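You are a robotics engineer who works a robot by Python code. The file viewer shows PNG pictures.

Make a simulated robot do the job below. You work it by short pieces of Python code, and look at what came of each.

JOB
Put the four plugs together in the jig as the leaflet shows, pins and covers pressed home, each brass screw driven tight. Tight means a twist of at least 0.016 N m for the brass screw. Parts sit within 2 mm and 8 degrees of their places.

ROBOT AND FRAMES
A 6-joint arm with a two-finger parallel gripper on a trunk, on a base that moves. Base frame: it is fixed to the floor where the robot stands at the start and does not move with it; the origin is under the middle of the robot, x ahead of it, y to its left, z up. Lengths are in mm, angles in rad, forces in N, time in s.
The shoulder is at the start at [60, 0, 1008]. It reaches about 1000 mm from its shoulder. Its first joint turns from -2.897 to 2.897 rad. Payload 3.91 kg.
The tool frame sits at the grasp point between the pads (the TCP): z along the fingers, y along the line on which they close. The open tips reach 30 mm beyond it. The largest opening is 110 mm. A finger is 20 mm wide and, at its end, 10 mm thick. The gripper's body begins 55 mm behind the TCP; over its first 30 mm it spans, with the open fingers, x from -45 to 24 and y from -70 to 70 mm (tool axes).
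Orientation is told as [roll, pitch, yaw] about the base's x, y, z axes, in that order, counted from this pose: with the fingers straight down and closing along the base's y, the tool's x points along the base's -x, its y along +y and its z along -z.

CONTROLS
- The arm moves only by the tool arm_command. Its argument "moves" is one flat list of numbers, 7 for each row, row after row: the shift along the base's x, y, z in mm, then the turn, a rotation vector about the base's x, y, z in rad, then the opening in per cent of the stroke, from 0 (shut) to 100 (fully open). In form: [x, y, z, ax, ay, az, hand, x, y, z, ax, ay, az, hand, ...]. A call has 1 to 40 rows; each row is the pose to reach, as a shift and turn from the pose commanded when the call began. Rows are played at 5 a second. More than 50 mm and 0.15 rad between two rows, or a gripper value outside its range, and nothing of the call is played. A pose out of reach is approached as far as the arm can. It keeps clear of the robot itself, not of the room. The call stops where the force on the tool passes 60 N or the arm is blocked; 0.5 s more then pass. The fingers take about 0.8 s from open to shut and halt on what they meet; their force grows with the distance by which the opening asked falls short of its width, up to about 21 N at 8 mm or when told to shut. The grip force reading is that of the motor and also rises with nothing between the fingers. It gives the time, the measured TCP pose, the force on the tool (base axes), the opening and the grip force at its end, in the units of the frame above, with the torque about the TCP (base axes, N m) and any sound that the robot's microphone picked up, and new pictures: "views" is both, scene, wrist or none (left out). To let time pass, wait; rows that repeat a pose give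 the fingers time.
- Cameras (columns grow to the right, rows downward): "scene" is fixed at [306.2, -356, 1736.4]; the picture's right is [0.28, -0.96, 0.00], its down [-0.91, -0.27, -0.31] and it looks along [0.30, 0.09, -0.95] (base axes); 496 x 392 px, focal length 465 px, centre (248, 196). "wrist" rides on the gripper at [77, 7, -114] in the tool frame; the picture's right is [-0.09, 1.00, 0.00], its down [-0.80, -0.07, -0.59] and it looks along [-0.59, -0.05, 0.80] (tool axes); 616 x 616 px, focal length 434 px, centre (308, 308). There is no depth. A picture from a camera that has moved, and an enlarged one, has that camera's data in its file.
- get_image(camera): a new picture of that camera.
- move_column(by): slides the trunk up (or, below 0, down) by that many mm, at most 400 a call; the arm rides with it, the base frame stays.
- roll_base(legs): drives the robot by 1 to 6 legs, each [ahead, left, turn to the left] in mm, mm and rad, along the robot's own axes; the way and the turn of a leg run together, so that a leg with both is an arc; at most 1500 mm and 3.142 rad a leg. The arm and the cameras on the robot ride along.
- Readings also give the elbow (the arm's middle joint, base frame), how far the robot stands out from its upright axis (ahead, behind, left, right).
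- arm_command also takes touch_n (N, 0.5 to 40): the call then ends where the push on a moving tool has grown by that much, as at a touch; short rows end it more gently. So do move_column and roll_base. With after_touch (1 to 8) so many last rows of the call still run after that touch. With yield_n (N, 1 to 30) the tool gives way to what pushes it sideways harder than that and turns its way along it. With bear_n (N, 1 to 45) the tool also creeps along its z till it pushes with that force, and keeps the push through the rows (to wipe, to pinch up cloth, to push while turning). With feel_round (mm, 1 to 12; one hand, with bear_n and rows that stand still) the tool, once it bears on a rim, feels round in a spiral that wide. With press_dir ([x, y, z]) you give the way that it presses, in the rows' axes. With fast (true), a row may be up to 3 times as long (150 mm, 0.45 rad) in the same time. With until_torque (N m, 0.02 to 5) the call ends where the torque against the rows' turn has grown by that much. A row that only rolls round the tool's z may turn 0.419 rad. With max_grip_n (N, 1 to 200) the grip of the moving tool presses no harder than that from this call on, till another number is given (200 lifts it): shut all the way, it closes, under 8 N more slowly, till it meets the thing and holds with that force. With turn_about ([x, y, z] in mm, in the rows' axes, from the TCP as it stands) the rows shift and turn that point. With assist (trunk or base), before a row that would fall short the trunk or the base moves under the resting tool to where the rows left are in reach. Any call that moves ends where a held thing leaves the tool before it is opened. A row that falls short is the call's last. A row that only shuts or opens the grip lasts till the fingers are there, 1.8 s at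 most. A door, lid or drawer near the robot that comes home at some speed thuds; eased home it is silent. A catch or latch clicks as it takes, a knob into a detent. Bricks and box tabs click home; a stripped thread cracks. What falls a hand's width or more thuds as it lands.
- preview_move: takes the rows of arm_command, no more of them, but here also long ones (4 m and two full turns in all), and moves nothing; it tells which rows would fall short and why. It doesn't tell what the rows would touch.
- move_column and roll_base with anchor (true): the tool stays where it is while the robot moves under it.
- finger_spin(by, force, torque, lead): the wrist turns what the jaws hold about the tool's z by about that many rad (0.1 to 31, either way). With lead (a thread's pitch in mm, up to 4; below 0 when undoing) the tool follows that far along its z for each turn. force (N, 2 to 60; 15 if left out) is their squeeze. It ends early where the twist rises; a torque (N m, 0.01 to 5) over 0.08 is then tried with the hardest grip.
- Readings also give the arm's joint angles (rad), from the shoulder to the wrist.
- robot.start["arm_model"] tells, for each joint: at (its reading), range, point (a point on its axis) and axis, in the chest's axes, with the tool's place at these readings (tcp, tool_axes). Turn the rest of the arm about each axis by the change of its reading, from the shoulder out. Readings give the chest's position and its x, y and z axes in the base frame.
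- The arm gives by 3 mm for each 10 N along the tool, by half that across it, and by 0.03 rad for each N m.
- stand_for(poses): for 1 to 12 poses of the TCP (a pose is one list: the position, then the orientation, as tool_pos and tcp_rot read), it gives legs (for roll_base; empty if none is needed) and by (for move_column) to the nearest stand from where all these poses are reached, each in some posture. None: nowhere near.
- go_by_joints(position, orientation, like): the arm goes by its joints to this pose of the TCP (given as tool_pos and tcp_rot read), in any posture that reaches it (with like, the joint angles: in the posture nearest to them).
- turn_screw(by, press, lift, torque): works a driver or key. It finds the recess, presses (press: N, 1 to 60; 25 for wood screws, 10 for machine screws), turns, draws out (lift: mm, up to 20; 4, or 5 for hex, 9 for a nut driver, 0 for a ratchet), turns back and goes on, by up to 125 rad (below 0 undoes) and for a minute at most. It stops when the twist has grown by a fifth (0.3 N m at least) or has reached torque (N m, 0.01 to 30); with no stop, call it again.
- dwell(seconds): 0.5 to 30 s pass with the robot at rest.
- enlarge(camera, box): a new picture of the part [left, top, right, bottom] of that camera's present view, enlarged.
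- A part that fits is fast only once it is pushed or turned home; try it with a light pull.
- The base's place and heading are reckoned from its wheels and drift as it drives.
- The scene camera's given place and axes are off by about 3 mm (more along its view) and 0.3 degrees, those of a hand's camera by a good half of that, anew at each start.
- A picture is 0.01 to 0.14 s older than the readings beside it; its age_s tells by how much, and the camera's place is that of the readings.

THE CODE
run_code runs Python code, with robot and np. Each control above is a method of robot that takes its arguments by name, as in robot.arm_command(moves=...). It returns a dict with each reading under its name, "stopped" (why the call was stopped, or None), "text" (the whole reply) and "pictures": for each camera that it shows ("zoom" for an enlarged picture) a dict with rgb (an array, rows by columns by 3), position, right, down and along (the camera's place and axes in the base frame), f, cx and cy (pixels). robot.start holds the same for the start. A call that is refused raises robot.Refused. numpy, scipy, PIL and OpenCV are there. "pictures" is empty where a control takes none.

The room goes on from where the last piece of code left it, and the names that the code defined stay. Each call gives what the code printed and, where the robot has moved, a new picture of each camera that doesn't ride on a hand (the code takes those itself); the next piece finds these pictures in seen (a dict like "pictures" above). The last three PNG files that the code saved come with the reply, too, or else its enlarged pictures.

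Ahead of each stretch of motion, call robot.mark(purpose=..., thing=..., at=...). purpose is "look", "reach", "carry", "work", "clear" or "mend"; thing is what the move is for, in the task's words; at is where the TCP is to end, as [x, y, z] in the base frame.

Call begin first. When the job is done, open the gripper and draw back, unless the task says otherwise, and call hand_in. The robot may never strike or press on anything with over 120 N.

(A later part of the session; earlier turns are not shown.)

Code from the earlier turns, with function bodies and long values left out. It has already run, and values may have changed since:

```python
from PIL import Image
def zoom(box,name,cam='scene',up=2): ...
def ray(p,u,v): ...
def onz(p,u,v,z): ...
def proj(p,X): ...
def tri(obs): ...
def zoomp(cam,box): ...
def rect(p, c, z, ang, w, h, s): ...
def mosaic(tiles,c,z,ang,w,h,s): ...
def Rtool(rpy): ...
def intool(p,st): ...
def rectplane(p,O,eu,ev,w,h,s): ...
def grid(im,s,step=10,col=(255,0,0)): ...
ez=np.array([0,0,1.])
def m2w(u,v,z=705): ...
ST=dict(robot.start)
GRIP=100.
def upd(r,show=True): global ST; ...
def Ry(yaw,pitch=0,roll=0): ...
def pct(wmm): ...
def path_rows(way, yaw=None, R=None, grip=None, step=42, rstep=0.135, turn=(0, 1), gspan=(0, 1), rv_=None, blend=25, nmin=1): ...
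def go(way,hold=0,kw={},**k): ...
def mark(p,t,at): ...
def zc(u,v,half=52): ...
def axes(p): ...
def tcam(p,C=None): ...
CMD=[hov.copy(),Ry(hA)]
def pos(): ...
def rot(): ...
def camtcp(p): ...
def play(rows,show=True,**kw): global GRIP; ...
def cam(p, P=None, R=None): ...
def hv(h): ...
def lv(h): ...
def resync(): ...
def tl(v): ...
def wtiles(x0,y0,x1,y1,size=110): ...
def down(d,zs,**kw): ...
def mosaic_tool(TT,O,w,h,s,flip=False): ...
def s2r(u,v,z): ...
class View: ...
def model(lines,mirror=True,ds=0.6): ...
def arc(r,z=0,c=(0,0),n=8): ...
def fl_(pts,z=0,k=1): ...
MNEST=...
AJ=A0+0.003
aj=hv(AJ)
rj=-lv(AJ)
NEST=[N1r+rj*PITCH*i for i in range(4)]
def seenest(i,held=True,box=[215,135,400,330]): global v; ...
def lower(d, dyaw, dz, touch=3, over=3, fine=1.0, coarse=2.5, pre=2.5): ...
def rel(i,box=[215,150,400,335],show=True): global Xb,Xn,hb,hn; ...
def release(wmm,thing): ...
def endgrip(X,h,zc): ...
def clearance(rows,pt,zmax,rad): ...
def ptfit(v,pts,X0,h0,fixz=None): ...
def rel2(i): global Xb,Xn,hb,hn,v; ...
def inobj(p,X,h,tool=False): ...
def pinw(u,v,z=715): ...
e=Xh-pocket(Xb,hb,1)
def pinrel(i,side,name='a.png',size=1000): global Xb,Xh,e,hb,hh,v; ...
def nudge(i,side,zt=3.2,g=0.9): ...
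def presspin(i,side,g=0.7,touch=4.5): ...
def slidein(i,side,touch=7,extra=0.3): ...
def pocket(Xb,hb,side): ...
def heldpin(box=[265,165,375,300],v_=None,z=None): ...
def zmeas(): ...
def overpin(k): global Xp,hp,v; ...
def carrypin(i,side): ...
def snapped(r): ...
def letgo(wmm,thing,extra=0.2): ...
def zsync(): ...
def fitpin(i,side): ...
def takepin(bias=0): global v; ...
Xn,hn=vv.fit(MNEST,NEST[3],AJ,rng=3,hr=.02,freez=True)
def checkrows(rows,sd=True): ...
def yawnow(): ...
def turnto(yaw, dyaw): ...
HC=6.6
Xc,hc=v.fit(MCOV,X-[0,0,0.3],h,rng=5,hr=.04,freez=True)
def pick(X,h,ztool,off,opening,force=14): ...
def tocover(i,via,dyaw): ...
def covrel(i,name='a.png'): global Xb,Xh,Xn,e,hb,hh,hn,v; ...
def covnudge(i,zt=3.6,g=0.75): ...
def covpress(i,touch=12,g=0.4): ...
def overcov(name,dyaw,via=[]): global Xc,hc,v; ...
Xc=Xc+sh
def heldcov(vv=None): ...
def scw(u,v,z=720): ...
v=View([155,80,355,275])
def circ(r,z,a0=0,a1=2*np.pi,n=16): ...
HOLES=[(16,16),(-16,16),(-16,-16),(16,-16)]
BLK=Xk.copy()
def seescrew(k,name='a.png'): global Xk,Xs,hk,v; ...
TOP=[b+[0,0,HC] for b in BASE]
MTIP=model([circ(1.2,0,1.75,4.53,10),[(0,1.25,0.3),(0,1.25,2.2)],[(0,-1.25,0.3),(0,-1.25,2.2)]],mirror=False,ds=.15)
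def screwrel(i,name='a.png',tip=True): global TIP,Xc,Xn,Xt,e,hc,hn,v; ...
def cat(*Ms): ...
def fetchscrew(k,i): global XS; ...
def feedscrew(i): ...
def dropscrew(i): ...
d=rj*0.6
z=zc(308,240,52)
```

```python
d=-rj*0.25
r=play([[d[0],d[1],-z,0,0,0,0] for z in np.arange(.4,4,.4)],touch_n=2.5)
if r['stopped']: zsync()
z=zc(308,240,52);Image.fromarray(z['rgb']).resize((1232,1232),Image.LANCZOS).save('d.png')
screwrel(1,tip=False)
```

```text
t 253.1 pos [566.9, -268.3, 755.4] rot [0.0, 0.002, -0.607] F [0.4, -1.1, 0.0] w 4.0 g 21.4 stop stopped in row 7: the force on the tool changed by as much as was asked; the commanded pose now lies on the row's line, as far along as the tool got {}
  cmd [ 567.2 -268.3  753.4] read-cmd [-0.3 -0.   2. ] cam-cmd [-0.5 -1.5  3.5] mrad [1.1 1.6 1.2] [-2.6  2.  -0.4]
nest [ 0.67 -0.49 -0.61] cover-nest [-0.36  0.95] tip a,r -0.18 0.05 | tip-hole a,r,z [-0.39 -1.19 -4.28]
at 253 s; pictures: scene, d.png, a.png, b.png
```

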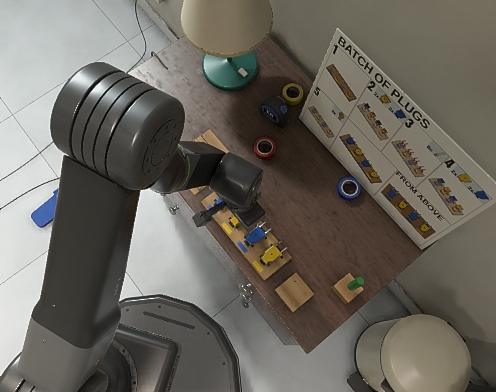

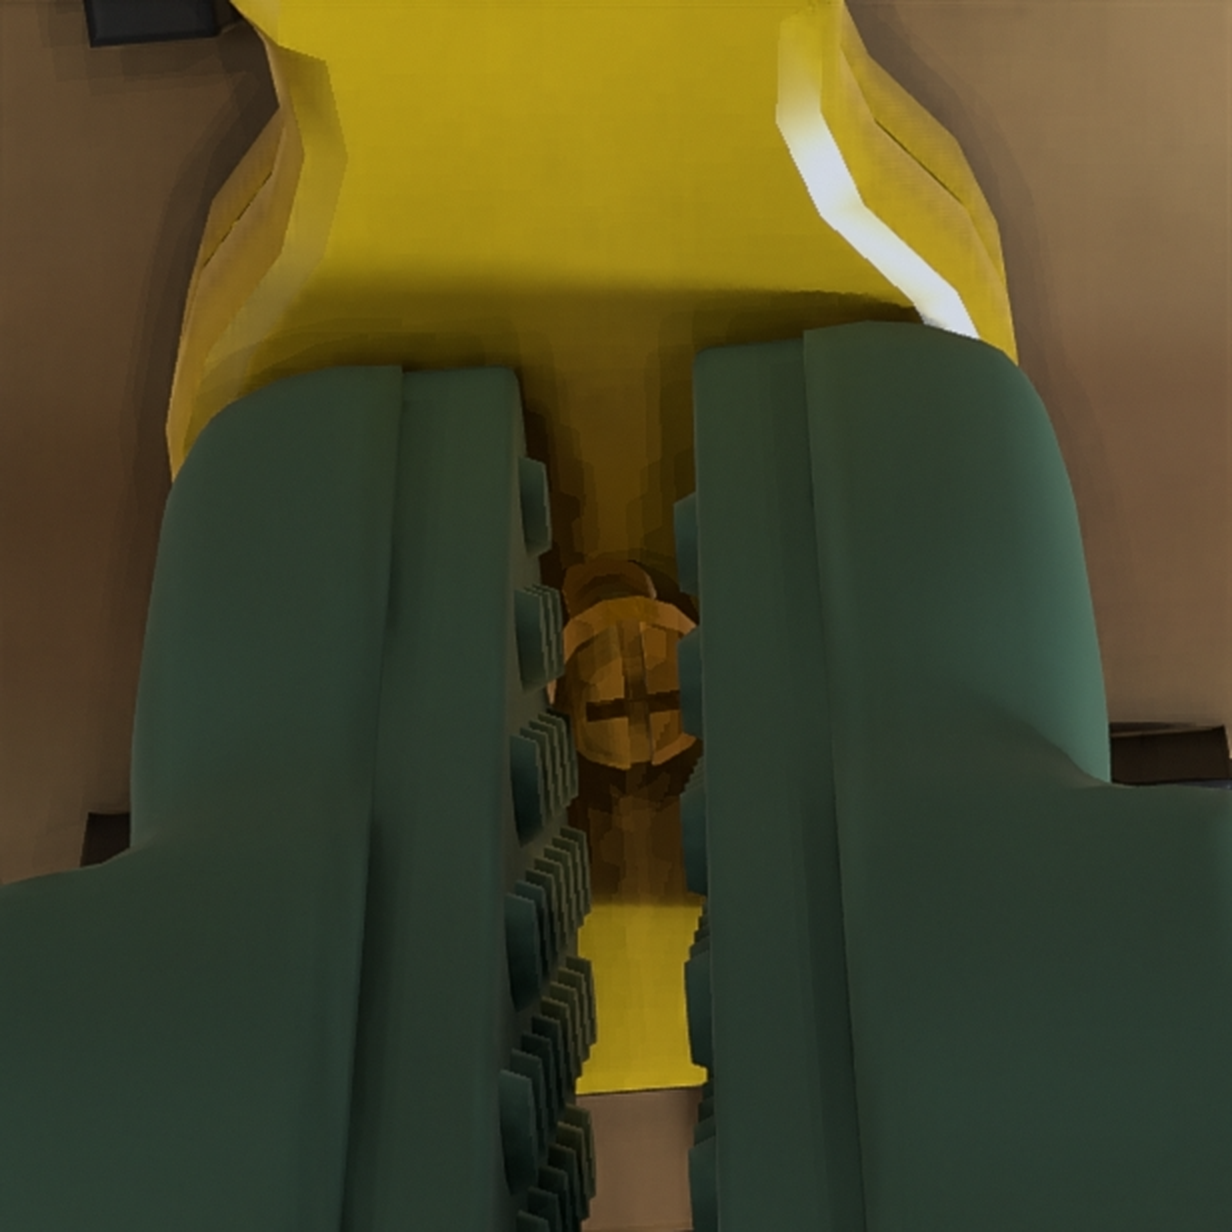

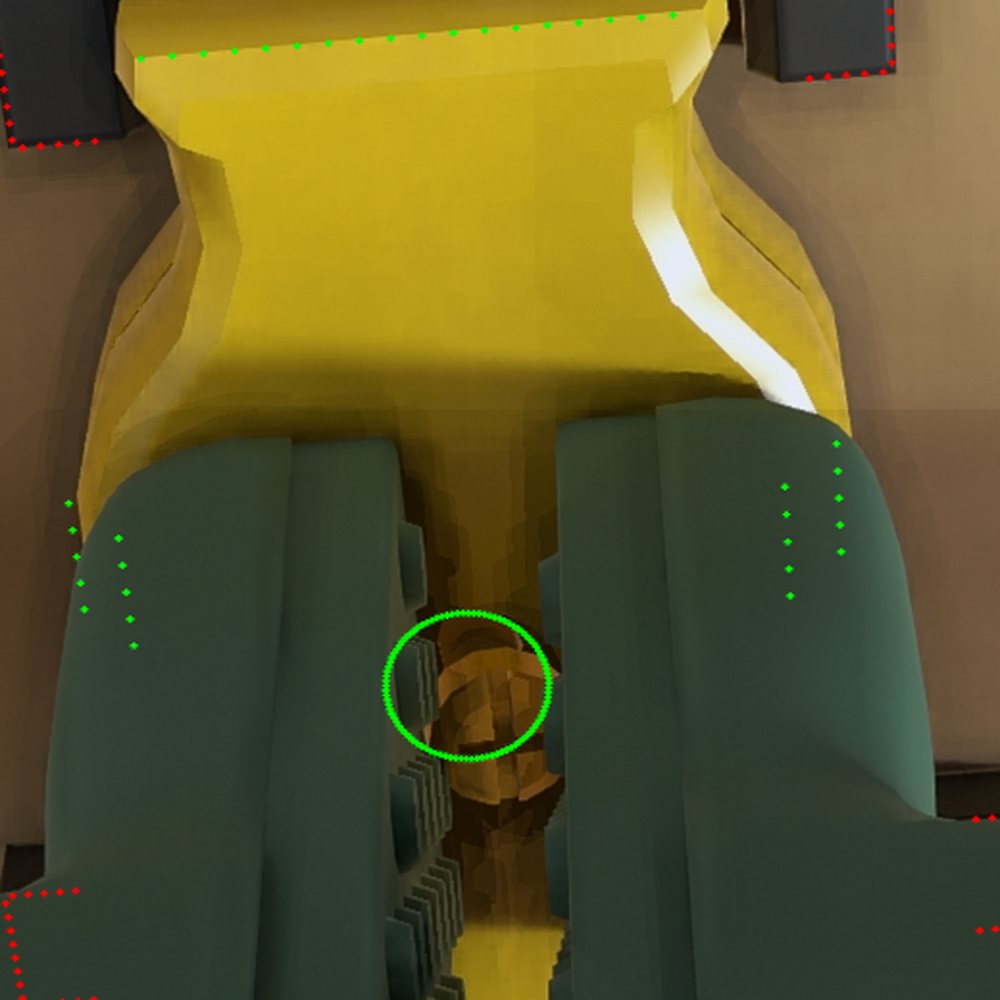

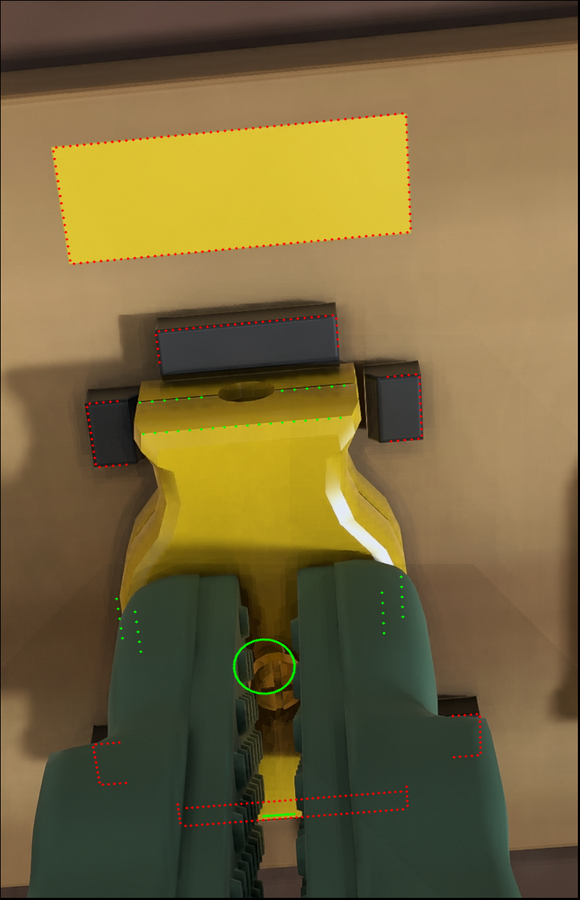

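```python
def dropscrew(i):
    mark('clear','brass screw',pos()+[0,0,20])
    up=max(0,ST['ft_force'][2]-0.7)*0.3+0.15
    r=play([[0,0,up,0,0,0,0],[0,0,up,0,0,0,pct(9)],[0,0,up,0,0,0,pct(9)]])
    z=zc(308,240,52);Image.fromarray(z['rgb']).resize((900,900),Image.LANCZOS).save('d.png')
dropscrew(1)
```

```text
t 254.1 pos [567.0, -266.5, 756.0] rot [0.0, 0.002, -0.607] F [0.0, 0.2, 0.6] w 9.7 g 0.1 stop None {'mean force': [0.05, 0.03, -0.14]}
  cmd [ 567.2 -268.3  755.8] read-cmd [-0.2  1.8  0.2] cam-cmd [-0.1 -0.9  1.4] mrad [1.1 1.6 1.2] [-2.1  2.9 -0.4]
at 254 s; pictures: scene, d.png
```

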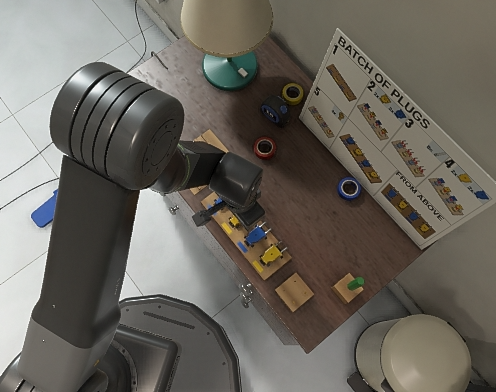

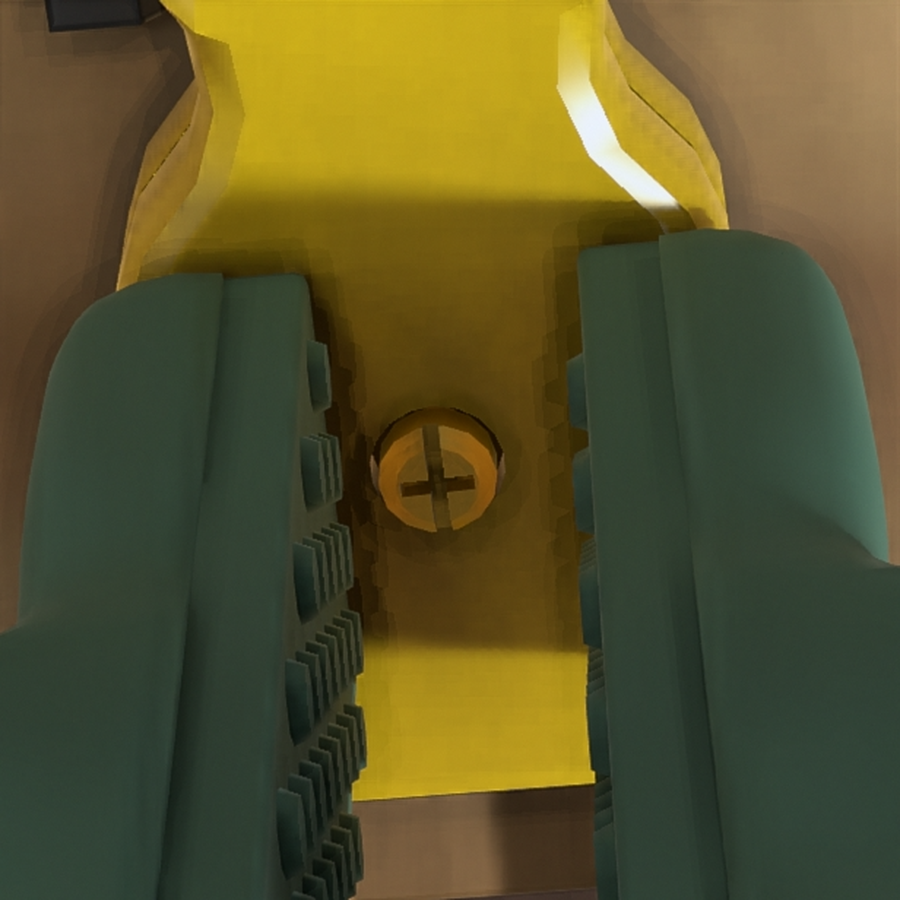

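```python
import inspect
ZG=28.7;ZTIP=35.2+ZG-27.6
def fetchscrew(k,i,off=np.zeros(3)):
    H=BLK+hv(AJ)*HOLES[k][0]+lv(AJ)*HOLES[k][1]+[0,0,4.45]+off;G=H+[0,0,ZG]
    mark('reach','brass screw',G)
    p=pos()
    rows=path_rows([p+[0,0,18],G+[0,0,26],G+[0,0,4]],yaw=AJ,grip=pct(12),gspan=(0.3,0.7),step=35,blend=20)
    o=checkrows(rows);assert o.min()>12
    play(rows);seescrew(k,'c.png');assert v.sc>0.025
    d=Xs+[0,0,ZG]-pos()-rj*0.15
    play([[d[0]*.8,d[1]*.8,d[2]*.6,0,0,0,GRIP],[d[0]*.8,d[1]*.8,d[2],0,0,0,GRIP]]);seescrew(k,'c.png');assert v.sc>0.025
    d=Xs+[0,0,ZG]-pos()-rj*0.15;dr=d@rj;assert abs(dr)<2 and abs(d[2])<1.8
    d=rj*(dr*.6 if abs(dr)>.35 else 0)+ez*(d[2]*.7 if abs(d[2])>.6 else 0)
    r=play(([[*d,0,0,0,GRIP]] if np.any(d) else [])+[[*d,0,0,0,0]],max_grip_n=200);assert 3<r['width']<5.2
    seescrew(k,'c.png')
    T=TOP[i]+[0,0,ZTIP+5.0]
    mark('carry','brass screw',T-[0,0,10.5])
    p=pos();rows=[[0,0,3,0,0,0,0],[0,0,8,0,0,0,0]]
    CMD[0]=p+[0,0,8];rr=path_rows([p+[0,0,30],T+[0,0,10],T],step=35,blend=18);CMD[0]=p
    play(rows+[[q[0],q[1],q[2]+8]+q[3:] for q in rr])
    screwrel(i)
fetchscrew(2,2,off=np.array([0.3,-1.2,-0.4]))
```

```text
clear of driver, leaflet, lamp [ 57. 246. 226.]
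t 256.5 pos [416.2, -431.7, 752.9] rot [0.003, 0.004, -0.606] F [-0.3, 1.0, 0.1] w 11.7 g 0.0 stop None {}
  cmd [ 418.1 -431.1  750. ] read-cmd [-1.9 -0.6  2.9] cam-cmd [-1.  -1.2  2.5] mrad [4.7 1.6 2.2] [1.2 2.3 2. ]
block [ 1.72 -0.99 -0.32] screw-hole [-0.04 -0.04] screw-tcp a,r,z [  0.99  -1.04 -32.62] 0.0378
t 257.2 pos [418.3, -429.1, 746.1] rot [0.003, 0.004, -0.606] F [0.7, 0.4, 0.1] w 11.7 g 0.1 stop None {}
  cmd [ 419.3 -430.7  746.1] read-cmd [-1.   1.6  0. ] cam-cmd [-0.2  0.5  2.2] mrad [4.7 1.6 2.2] [1.5 2.8 1.9]
block [ 0.28 -1.91  1.02] screw-hole [-0.05 -0.08] screw-tcp a,r,z [ -0.46   1.46 -27.35] 0.0369
t 258.1 pos [419.8, -431.3, 746.6] rot [-0.003, -0.002, -0.606] F [0.4, 0.1, 0.8] w 4.0 g 21.0 stop None {}
  cmd [ 418.9 -431.4  747. ] read-cmd [ 0.9  0.1 -0.4] cam-cmd [-0.8 -0.8  1. ] mrad [-3.6  0.1  2.2] [-4.9  0.2  1.4]
block [ 0.18 -1.64  1.18] screw-hole [ 0.03 -0.55] screw-tcp a,r,z [-6.400e-01  1.000e-02 -2.814e+01] 0.0246
t 260.3 pos [536.4, -312.8, 764.8] rot [0.005, 0.004, -0.609] F [0.4, 0.1, 0.4] w 3.9 g 21.0 stop None {}
  cmd [ 535.3 -313.6  766.6] read-cmd [ 1.1  0.8 -1.8] cam-cmd [ 0.3 -0.5 -1.7] mrad [ 6.4  0.4 -0.8] [ 2.2  1.1 -0.5]
nest [-0.27 -1.08  2.25] cover-nest [ 0.27 -0.22] tip a,r -2.24 0.43 | tip-hole a,r,z [-2.91 -0.39  2.7 ]
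at 260 s; pictures: scene, c.png, a.png, b.png
```

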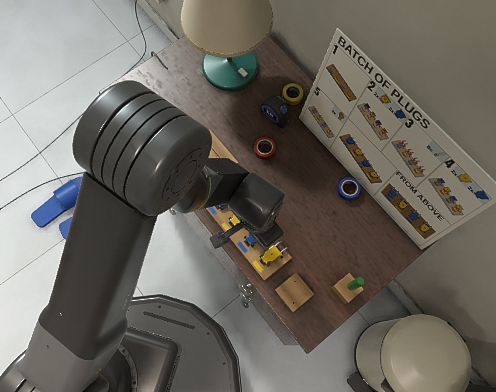

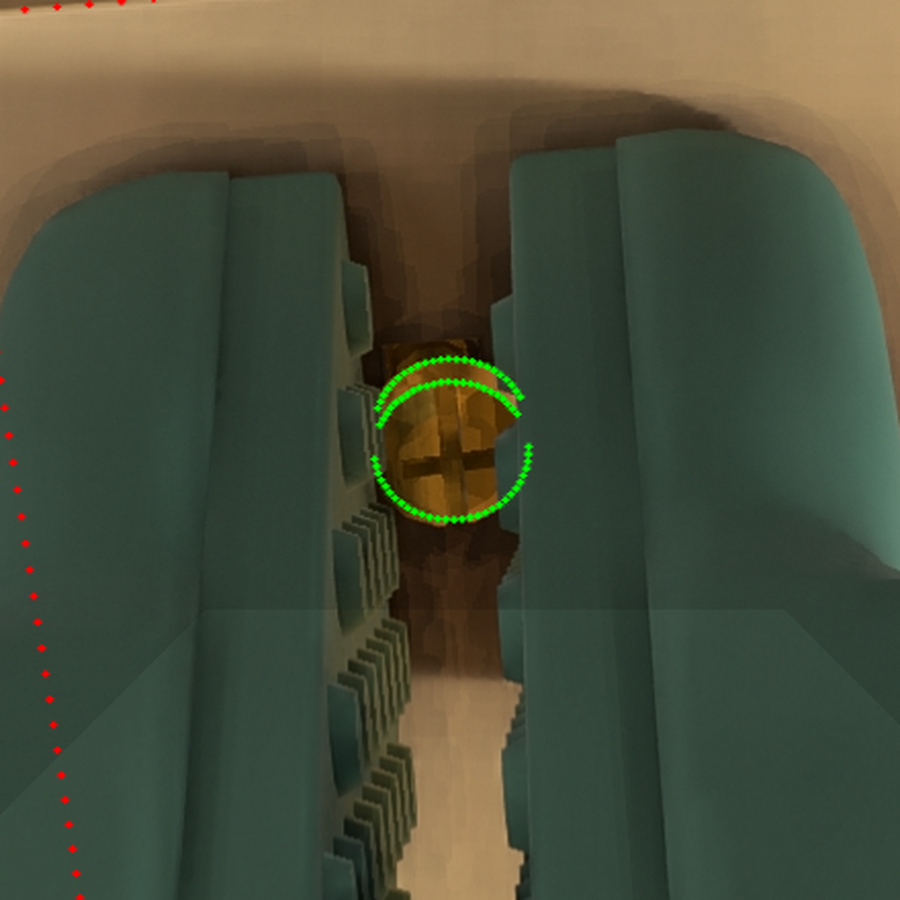

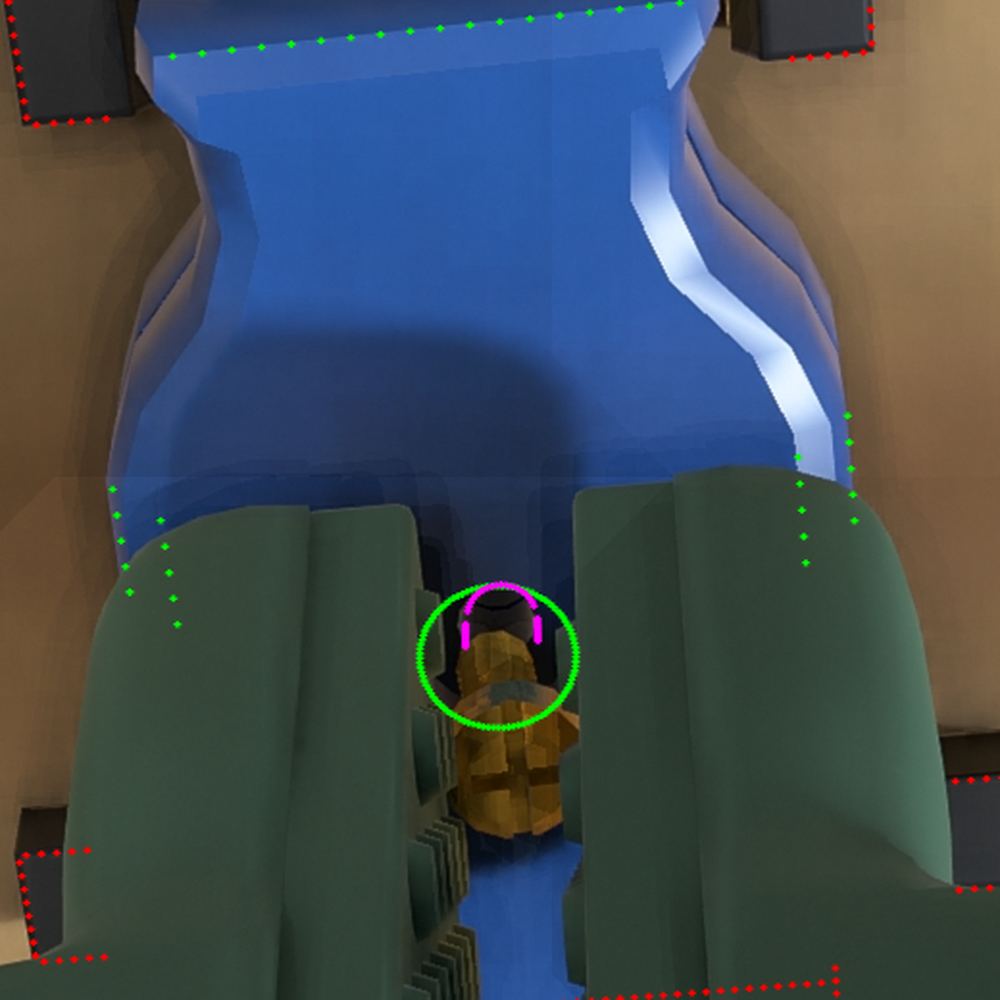

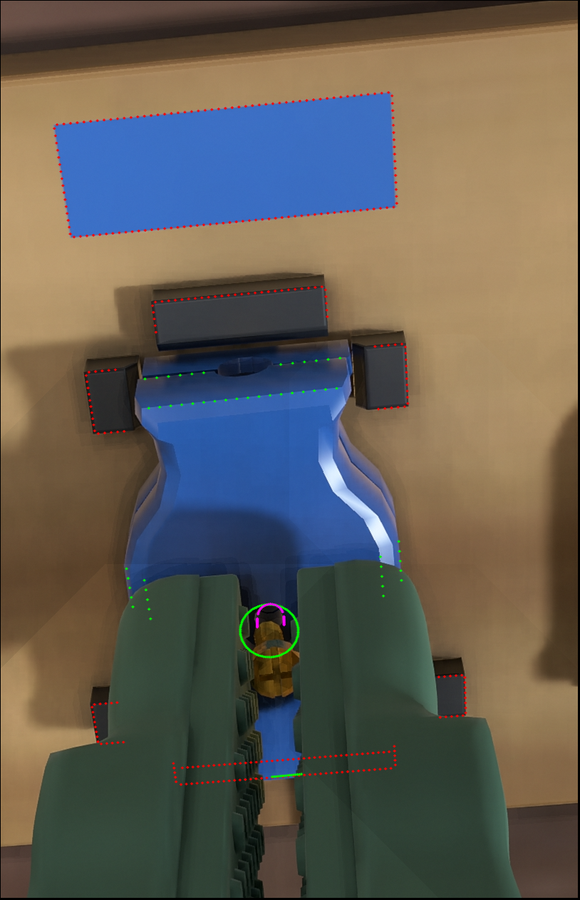

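```python
ZTIP=35.75;TIP=aj*-0.6+rj*0.68-ez*ZTIP
MCOV2=cat(model([[(16.8,0,-.9),(16.8,1.6,-.9)]],ds=.2),model([arc(2.8,n=12)],ds=.4),model([[(-5,13.05,-2.5),(-7.3,13.05,-2.5),(-9.3,12.2,-2.5)],[(-22.45,0,-.9),(-22.45,8.9,-.9)],[(-23.2,3,-HC),(-23.2,9.5,-HC)],[(-23.2,9.55,-2.5),(-21.5,9.55,-2.5)],[(-23.2,9.55,-HC),(-23.2,9.55,-HC-4)]],ds=.3))
screwrel(2,tip=False)
d=-e*0.75;d[2]=-(e[2]+0.8)
r=play([[d[0],d[1],d[2]*.5,0,0,0,0],[*d,0,0,0,0]])
screwrel(2,tip=False)
z=zc(308,240,52);Image.fromarray(z['rgb']).resize((1232,1232),Image.LANCZOS).save('b.png')
```

```text
nest [-0.27 -1.08  2.25] cover-nest [ 0.22 -0.23] tip a,r -0.6 0.68 | tip-hole a,r,z [-1.21 -0.13  3.25]
t 261.0 pos [535.3, -312.2, 761.1] rot [0.004, 0.003, -0.606] F [0.8, 0.0, 0.1] w 3.9 g 21.6 stop None {}
  cmd [ 536.  -314.2  762.5] read-cmd [-0.7  2.  -1.4] cam-cmd [ 0.5 -0.2 -0.1] mrad [5.  0.2 2.2] [ 2.7 -0.1  1.5]
nest [ 0.08 -0.36  0.98] cover-nest [ 0.18 -0.3 ] tip a,r -0.6 0.68 | tip-hole a,r,z [-0.14  0.82  0.47]
at 261 s; pictures: scene, a.png, b.png
```

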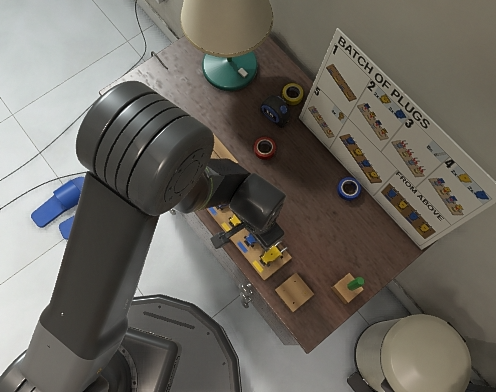

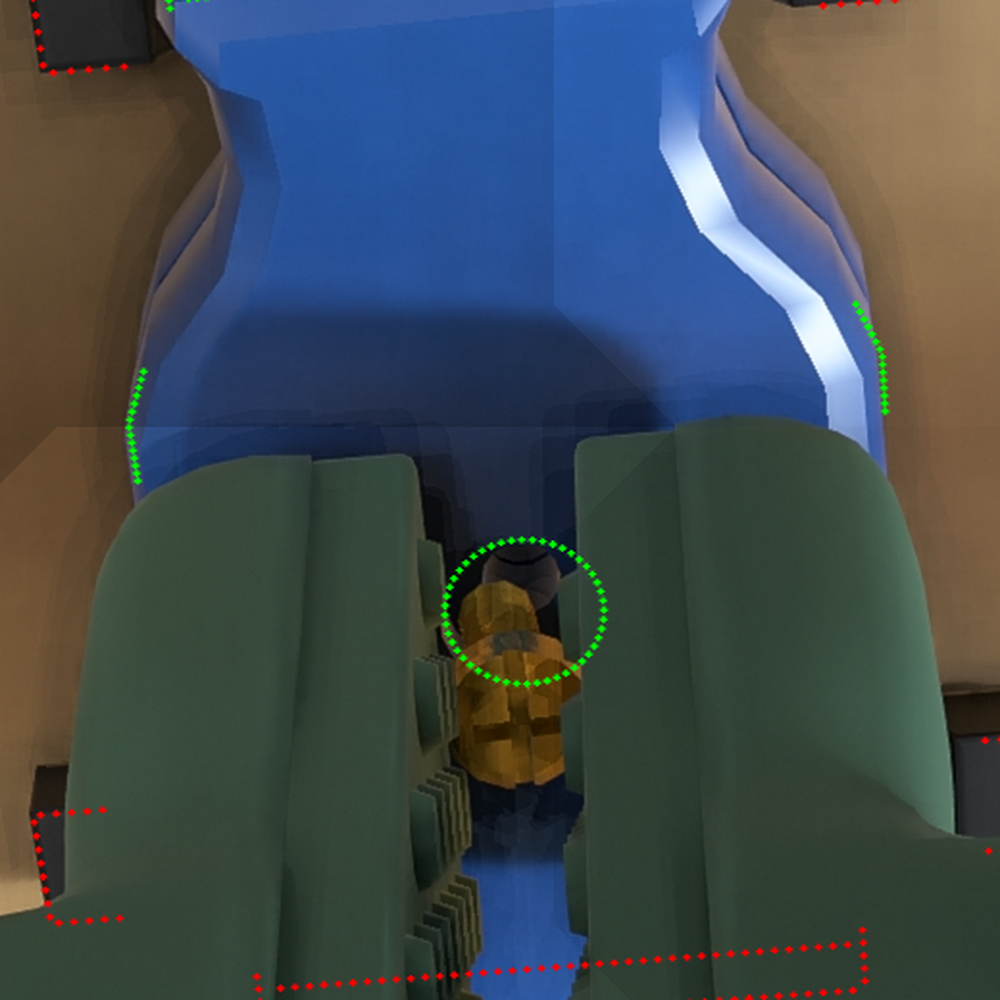

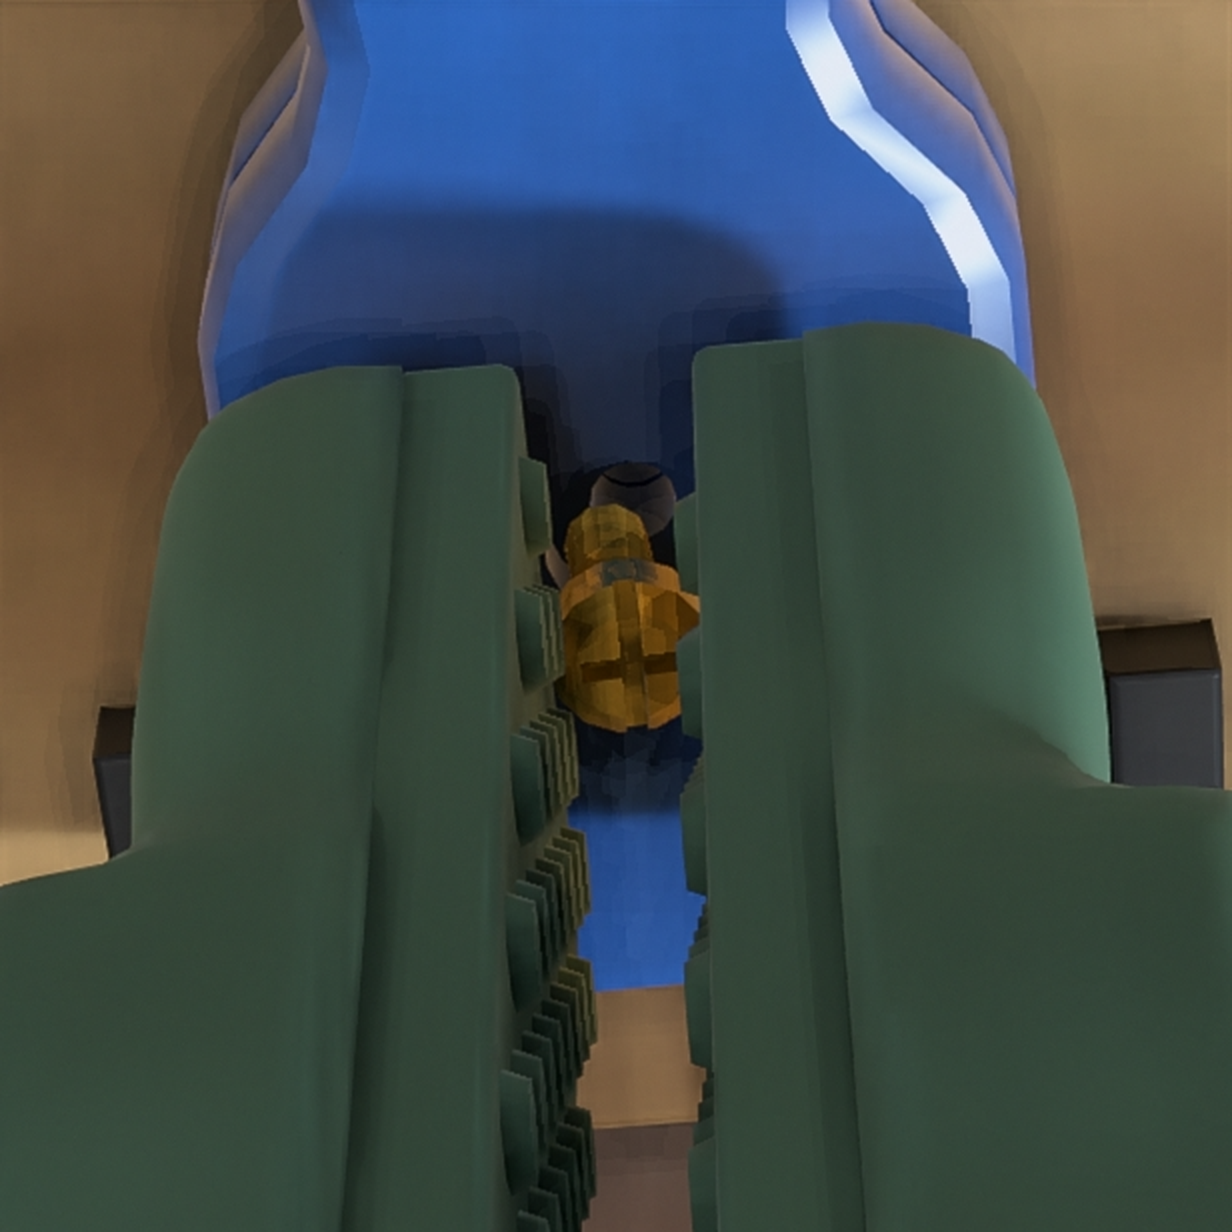

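```python
def feed2(i,g=0.55):
    d=-e*g
    r=play([[d[0],d[1],-z,0,0,0,0] for z in np.arange(.8,e[2]+8,.8)],touch_n=2.5)
    if r['stopped']: zsync()
    screwrel(i,tip=False)
    z=zc(308,240,52);Image.fromarray(z['rgb']).resize((1000,1000),Image.LANCZOS).save('b.png')
feed2(2)
```

```text
t 263.2 pos [536.3, -314.5, 756.4] rot [0.004, 0.003, -0.606] F [0.1, -1.0, 0.3] w 3.9 g 20.8 stop stopped in row 8: the force on the tool changed by as much as was asked; the commanded pose now lies on the row's line, as far along as the tool got {}
  cmd [ 536.3 -313.8  754.5] read-cmd [-0.  -0.7  1.9] cam-cmd [-0.7 -0.2  1.7] mrad [5.  0.2 2.2] [ 3.2 -0.4  1.4]
nest [ 0.12  0.34 -0.7 ] cover-nest [0.11 0.13] tip a,r -0.6 0.68 | tip-hole a,r,z [ 0.38  0.54 -4.57]
at 263 s; pictures: scene, a.png, b.png
```

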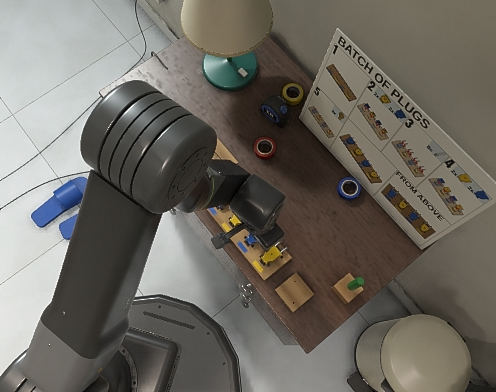

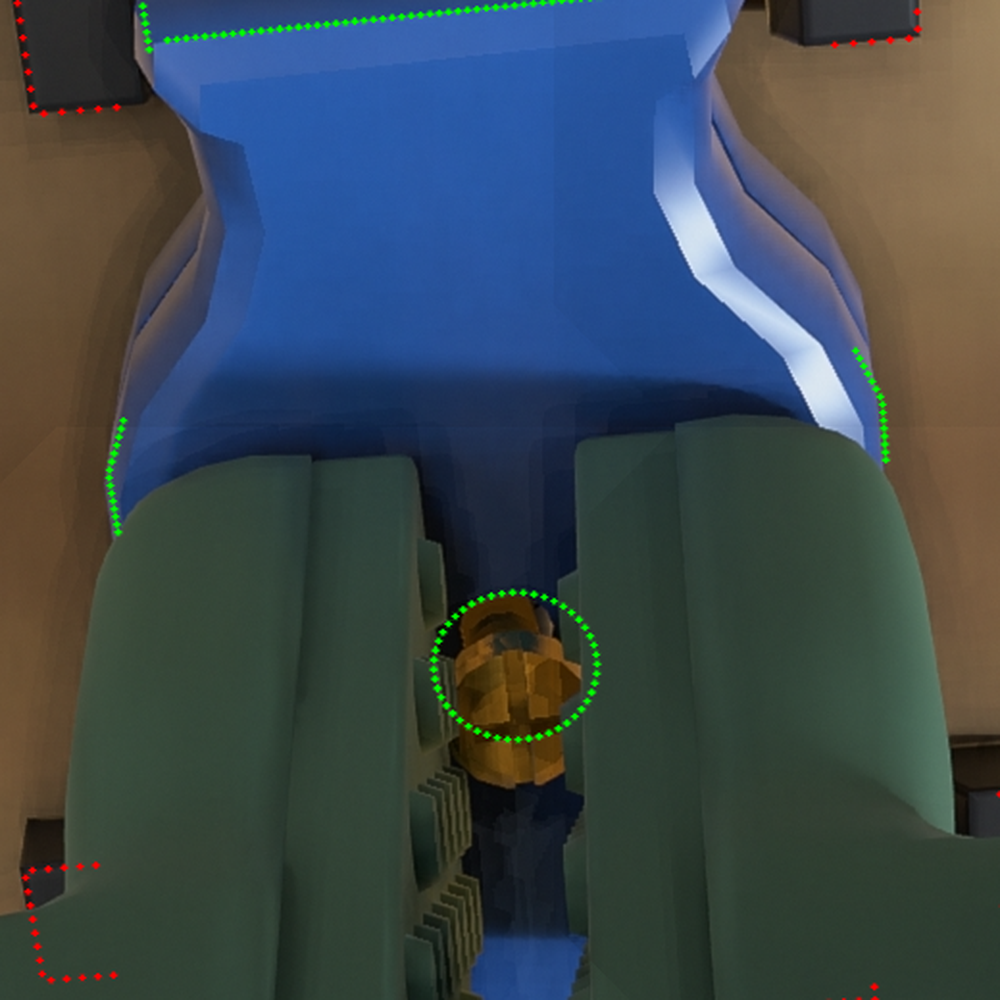

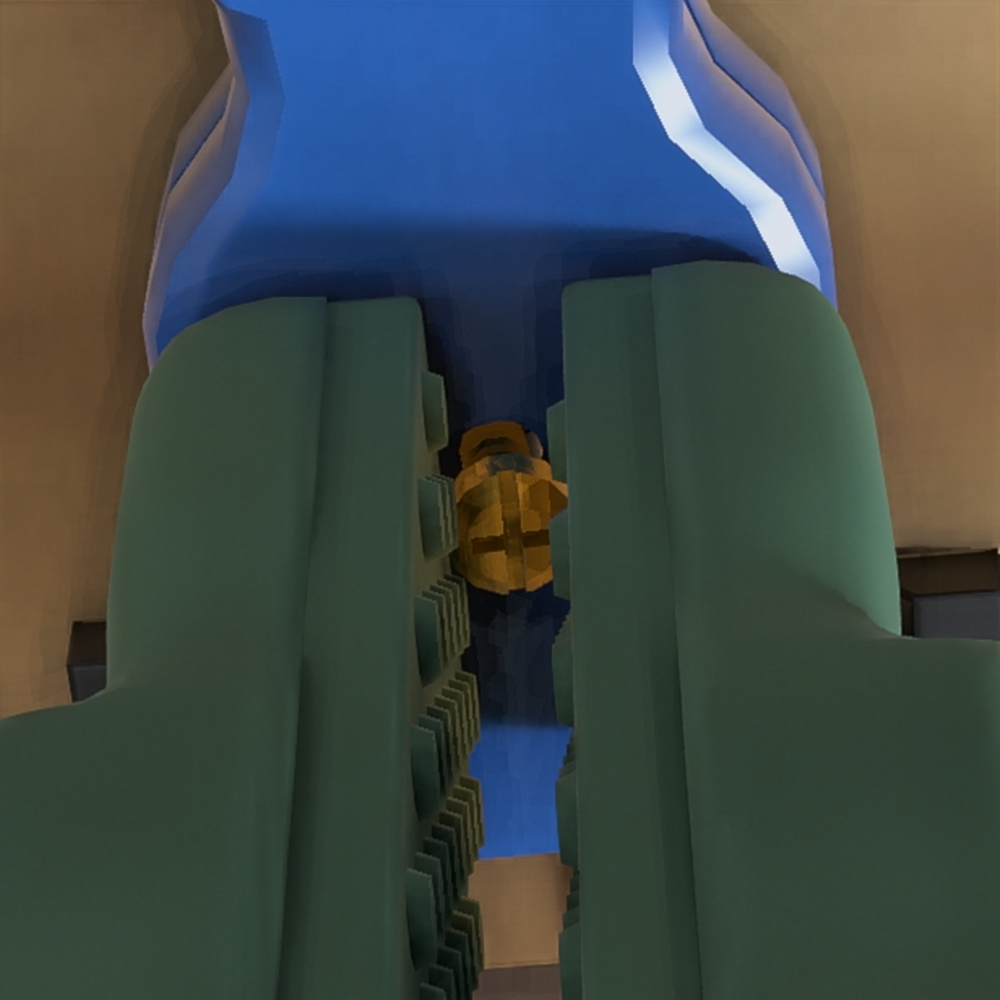

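```python
dropscrew(2)
```

```text
t 264.3 pos [536.9, -313.1, 757.3] rot [0.0, 0.002, -0.608] F [0.5, 0.2, -0.6] w 9.7 g 0.0 stop None {'mean force': [-0.05, -0.35, -0.07]}
  cmd [ 536.3 -313.8  756. ] read-cmd [0.6 0.7 1.3] cam-cmd [ 0.1 -0.4  0.8] mrad [1.1 1.6 0.2] [-0.9  1.   0.8]
at 264 s; pictures: scene, d.png
```

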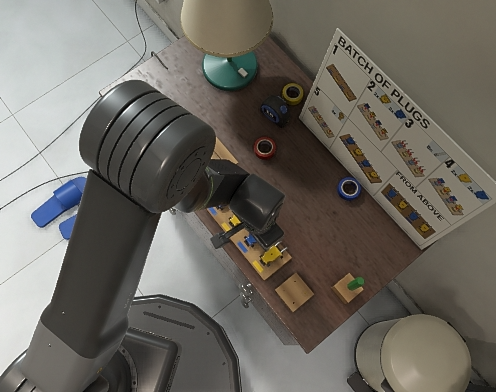

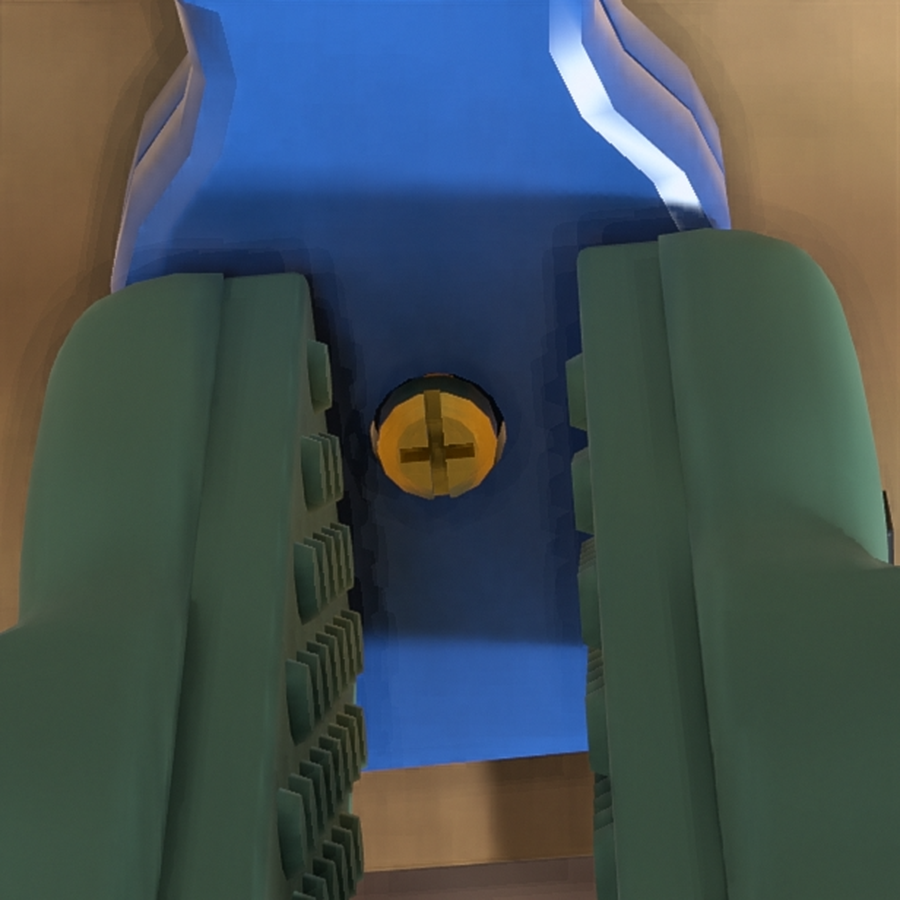

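```python
ZTIP=36.3
def screwrel(i,name='a.png',tip=True):
    global v,Xn,hn,Xc,hc,Xt,e,TIP,ZTIP
    v=View([240,75,385,300])
    Xn,hn=v.fit(MNEST,NEST[i],AJ,rng=3.2,hr=.02,freez=True,zr=1.5)
    Xc,hc=v.fit(MCOV2,Xn+aj*3+[0,0,6.75+HC],hn,rng=1.2,hr=.02)
    if tip:
        X0=pos()+XSH-[0,0,7.6]
        Xt,_=v.fit(MTIP,X0,yawnow(),rng=0.8,hr=0,freeh=False);TIP=Xt-pos()
    Xt=pos()+TIP;e=Xt-Xc
    print('nest',np.round(Xn-NEST[i],2),'cover-nest',np.round([(Xc-Xn)@aj-3,(Xc-Xn)@rj],2),'tip a,r',round(TIP@aj,2),round(TIP@rj,2),'| tip-hole a,r,z',np.round([e@aj,e@rj,e[2]],2))
    u=proj(v.p,Xt).astype(int);v.show(name,1000,crop=[max(u[0]-260,0),max(u[1]-320,0),u[0]+260,u[1]+200])
_see=seescrew
def seescrew(k,name):
    global XSH
    _see(k,name);XSH=Xs-pos()
fetchscrew(3,3,off=np.array([0.4,-1.2,0]))
```

```text
clear of driver, leaflet, lamp [ 30. 238. 271.]
t 266.6 pos [443.0, -450.4, 753.0] rot [0.003, 0.0, -0.608] F [-0.2, 0.5, 0.2] w 11.6 g 0.2 stop None {}
  cmd [ 444.5 -449.3  750.4] read-cmd [-1.5 -1.1  2.6] cam-cmd [-1.  -1.8  3.7] mrad [ 2.5 -1.7  0.2] [ 1.9 -3.5  2.7]
block [ 1.34 -1.22 -1.29] screw-hole [-0.03 -0.02] screw-tcp a,r,z [  0.73  -0.51 -33.99] 0.0383
t 267.3 pos [443.8, -448.0, 747.9] rot [0.003, 0.0, -0.608] F [0.5, 0.8, -0.4] w 11.6 g 0.1 stop None {}
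  cmd [ 445.3 -449.2  745.1] read-cmd [-1.5  1.2  2.8] cam-cmd [-2.3  0.6  1.8] mrad [ 2.5 -1.7  0.2] [-0.2 -3.6  1.5]
block [ 1.08 -1.77 -0.36] screw-hole [-0.01  0.04] screw-tcp a,r,z [  0.27   0.66 -27.77] 0.037
t 268.2 pos [443.6, -450.5, 747.9] rot [0.003, 0.0, -0.608] F [-0.1, 0.0, -0.2] w 3.9 g 20.7 stop None {}
  cmd [ 445.1 -449.5  745.8] read-cmd [-1.5 -1.   2.1] cam-cmd [-0.9 -1.6  1.7] mrad [ 2.5 -1.7  0.2] [ 3.  -3.9  0.4]
block [ 1.23 -0.97  0.06] screw-hole [0.07 0.56] screw-tcp a,r,z [ -0.     0.15 -28.01] 0.0265
t 270.1 pos [503.4, -358.8, 769.7] rot [0.003, 0.002, -0.608] F [0.5, -0.3, 0.5] w 3.7 g 21.2 stop None {}
  cmd [ 503.8 -358.8  766.6] read-cmd [-0.4 -0.   3.1] cam-cmd [-1.9 -0.6  4. ] mrad [ 3.6 -0.1  0.2] [ 2.7 -2.2  3.4]
nest [ 0.53 -0.03 -2.34] cover-nest [-0.05 -0.72] tip a,r -0.97 0.41 | tip-hole a,r,z [-1.37  1.41  7.98]
at 270 s; pictures: scene, c.png, a.png
```

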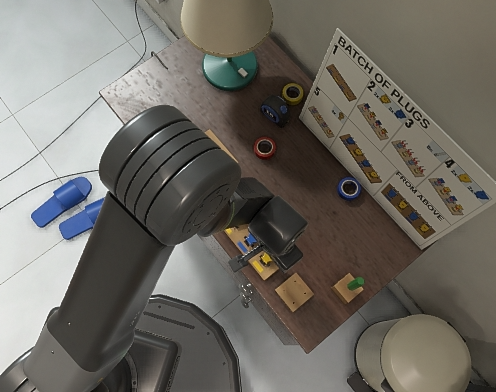

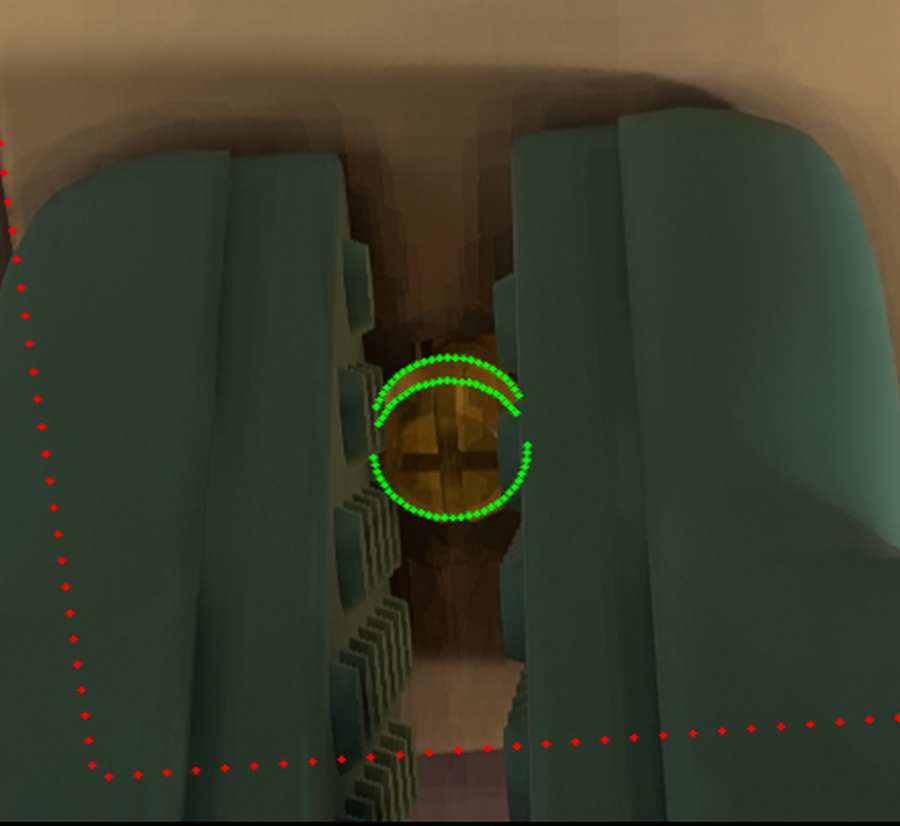

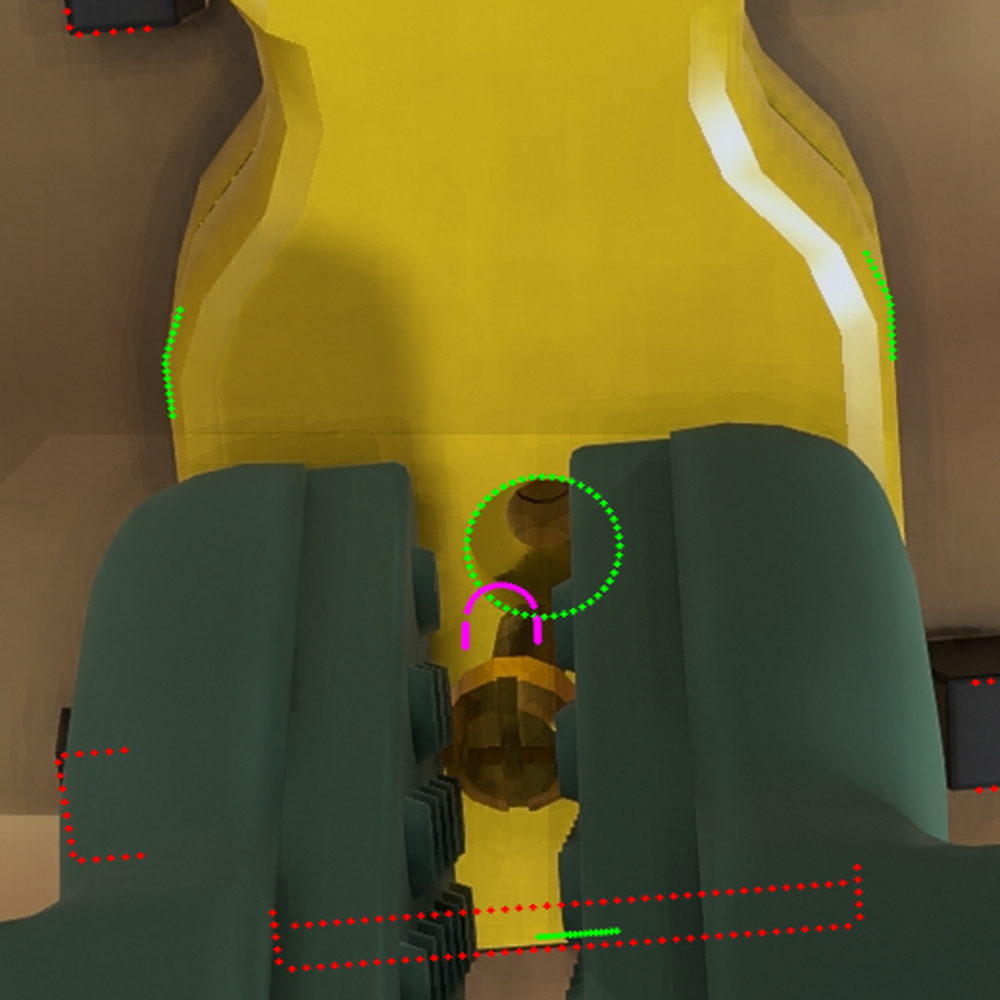

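```python
import inspect
print(TIP@aj,TIP@rj,TIP[2])
TIP=aj*-0.2+rj*-0.7-ez*35.6
screwrel(3,tip=False)
z=zc(308,240,52)
im=Image.fromarray(z['rgb']).resize((1000,1000),Image.LANCZOS)
from PIL import ImageDraw
d=ImageDraw.Draw(im);zz=cam(z);k=1000/z['rgb'].shape[0]
for X,c in [(pos()+TIP,'red'),(Xc,'cyan')]:
    u=proj(zz,X)*k;d.ellipse([u[0]-4,u[1]-4,u[0]+4,u[1]+4],outline=c)
im.save('b.png')
```

```text
-0.9656850488171379 0.4142855322009164 -35.605693311041136
nest [ 0.54 -0.03 -2.37] cover-nest [-0.05 -0.72] tip a,r -0.2 -0.7 | tip-hole a,r,z [-0.61  0.3   8.02]
at 270 s; pictures: a.png, b.png
```

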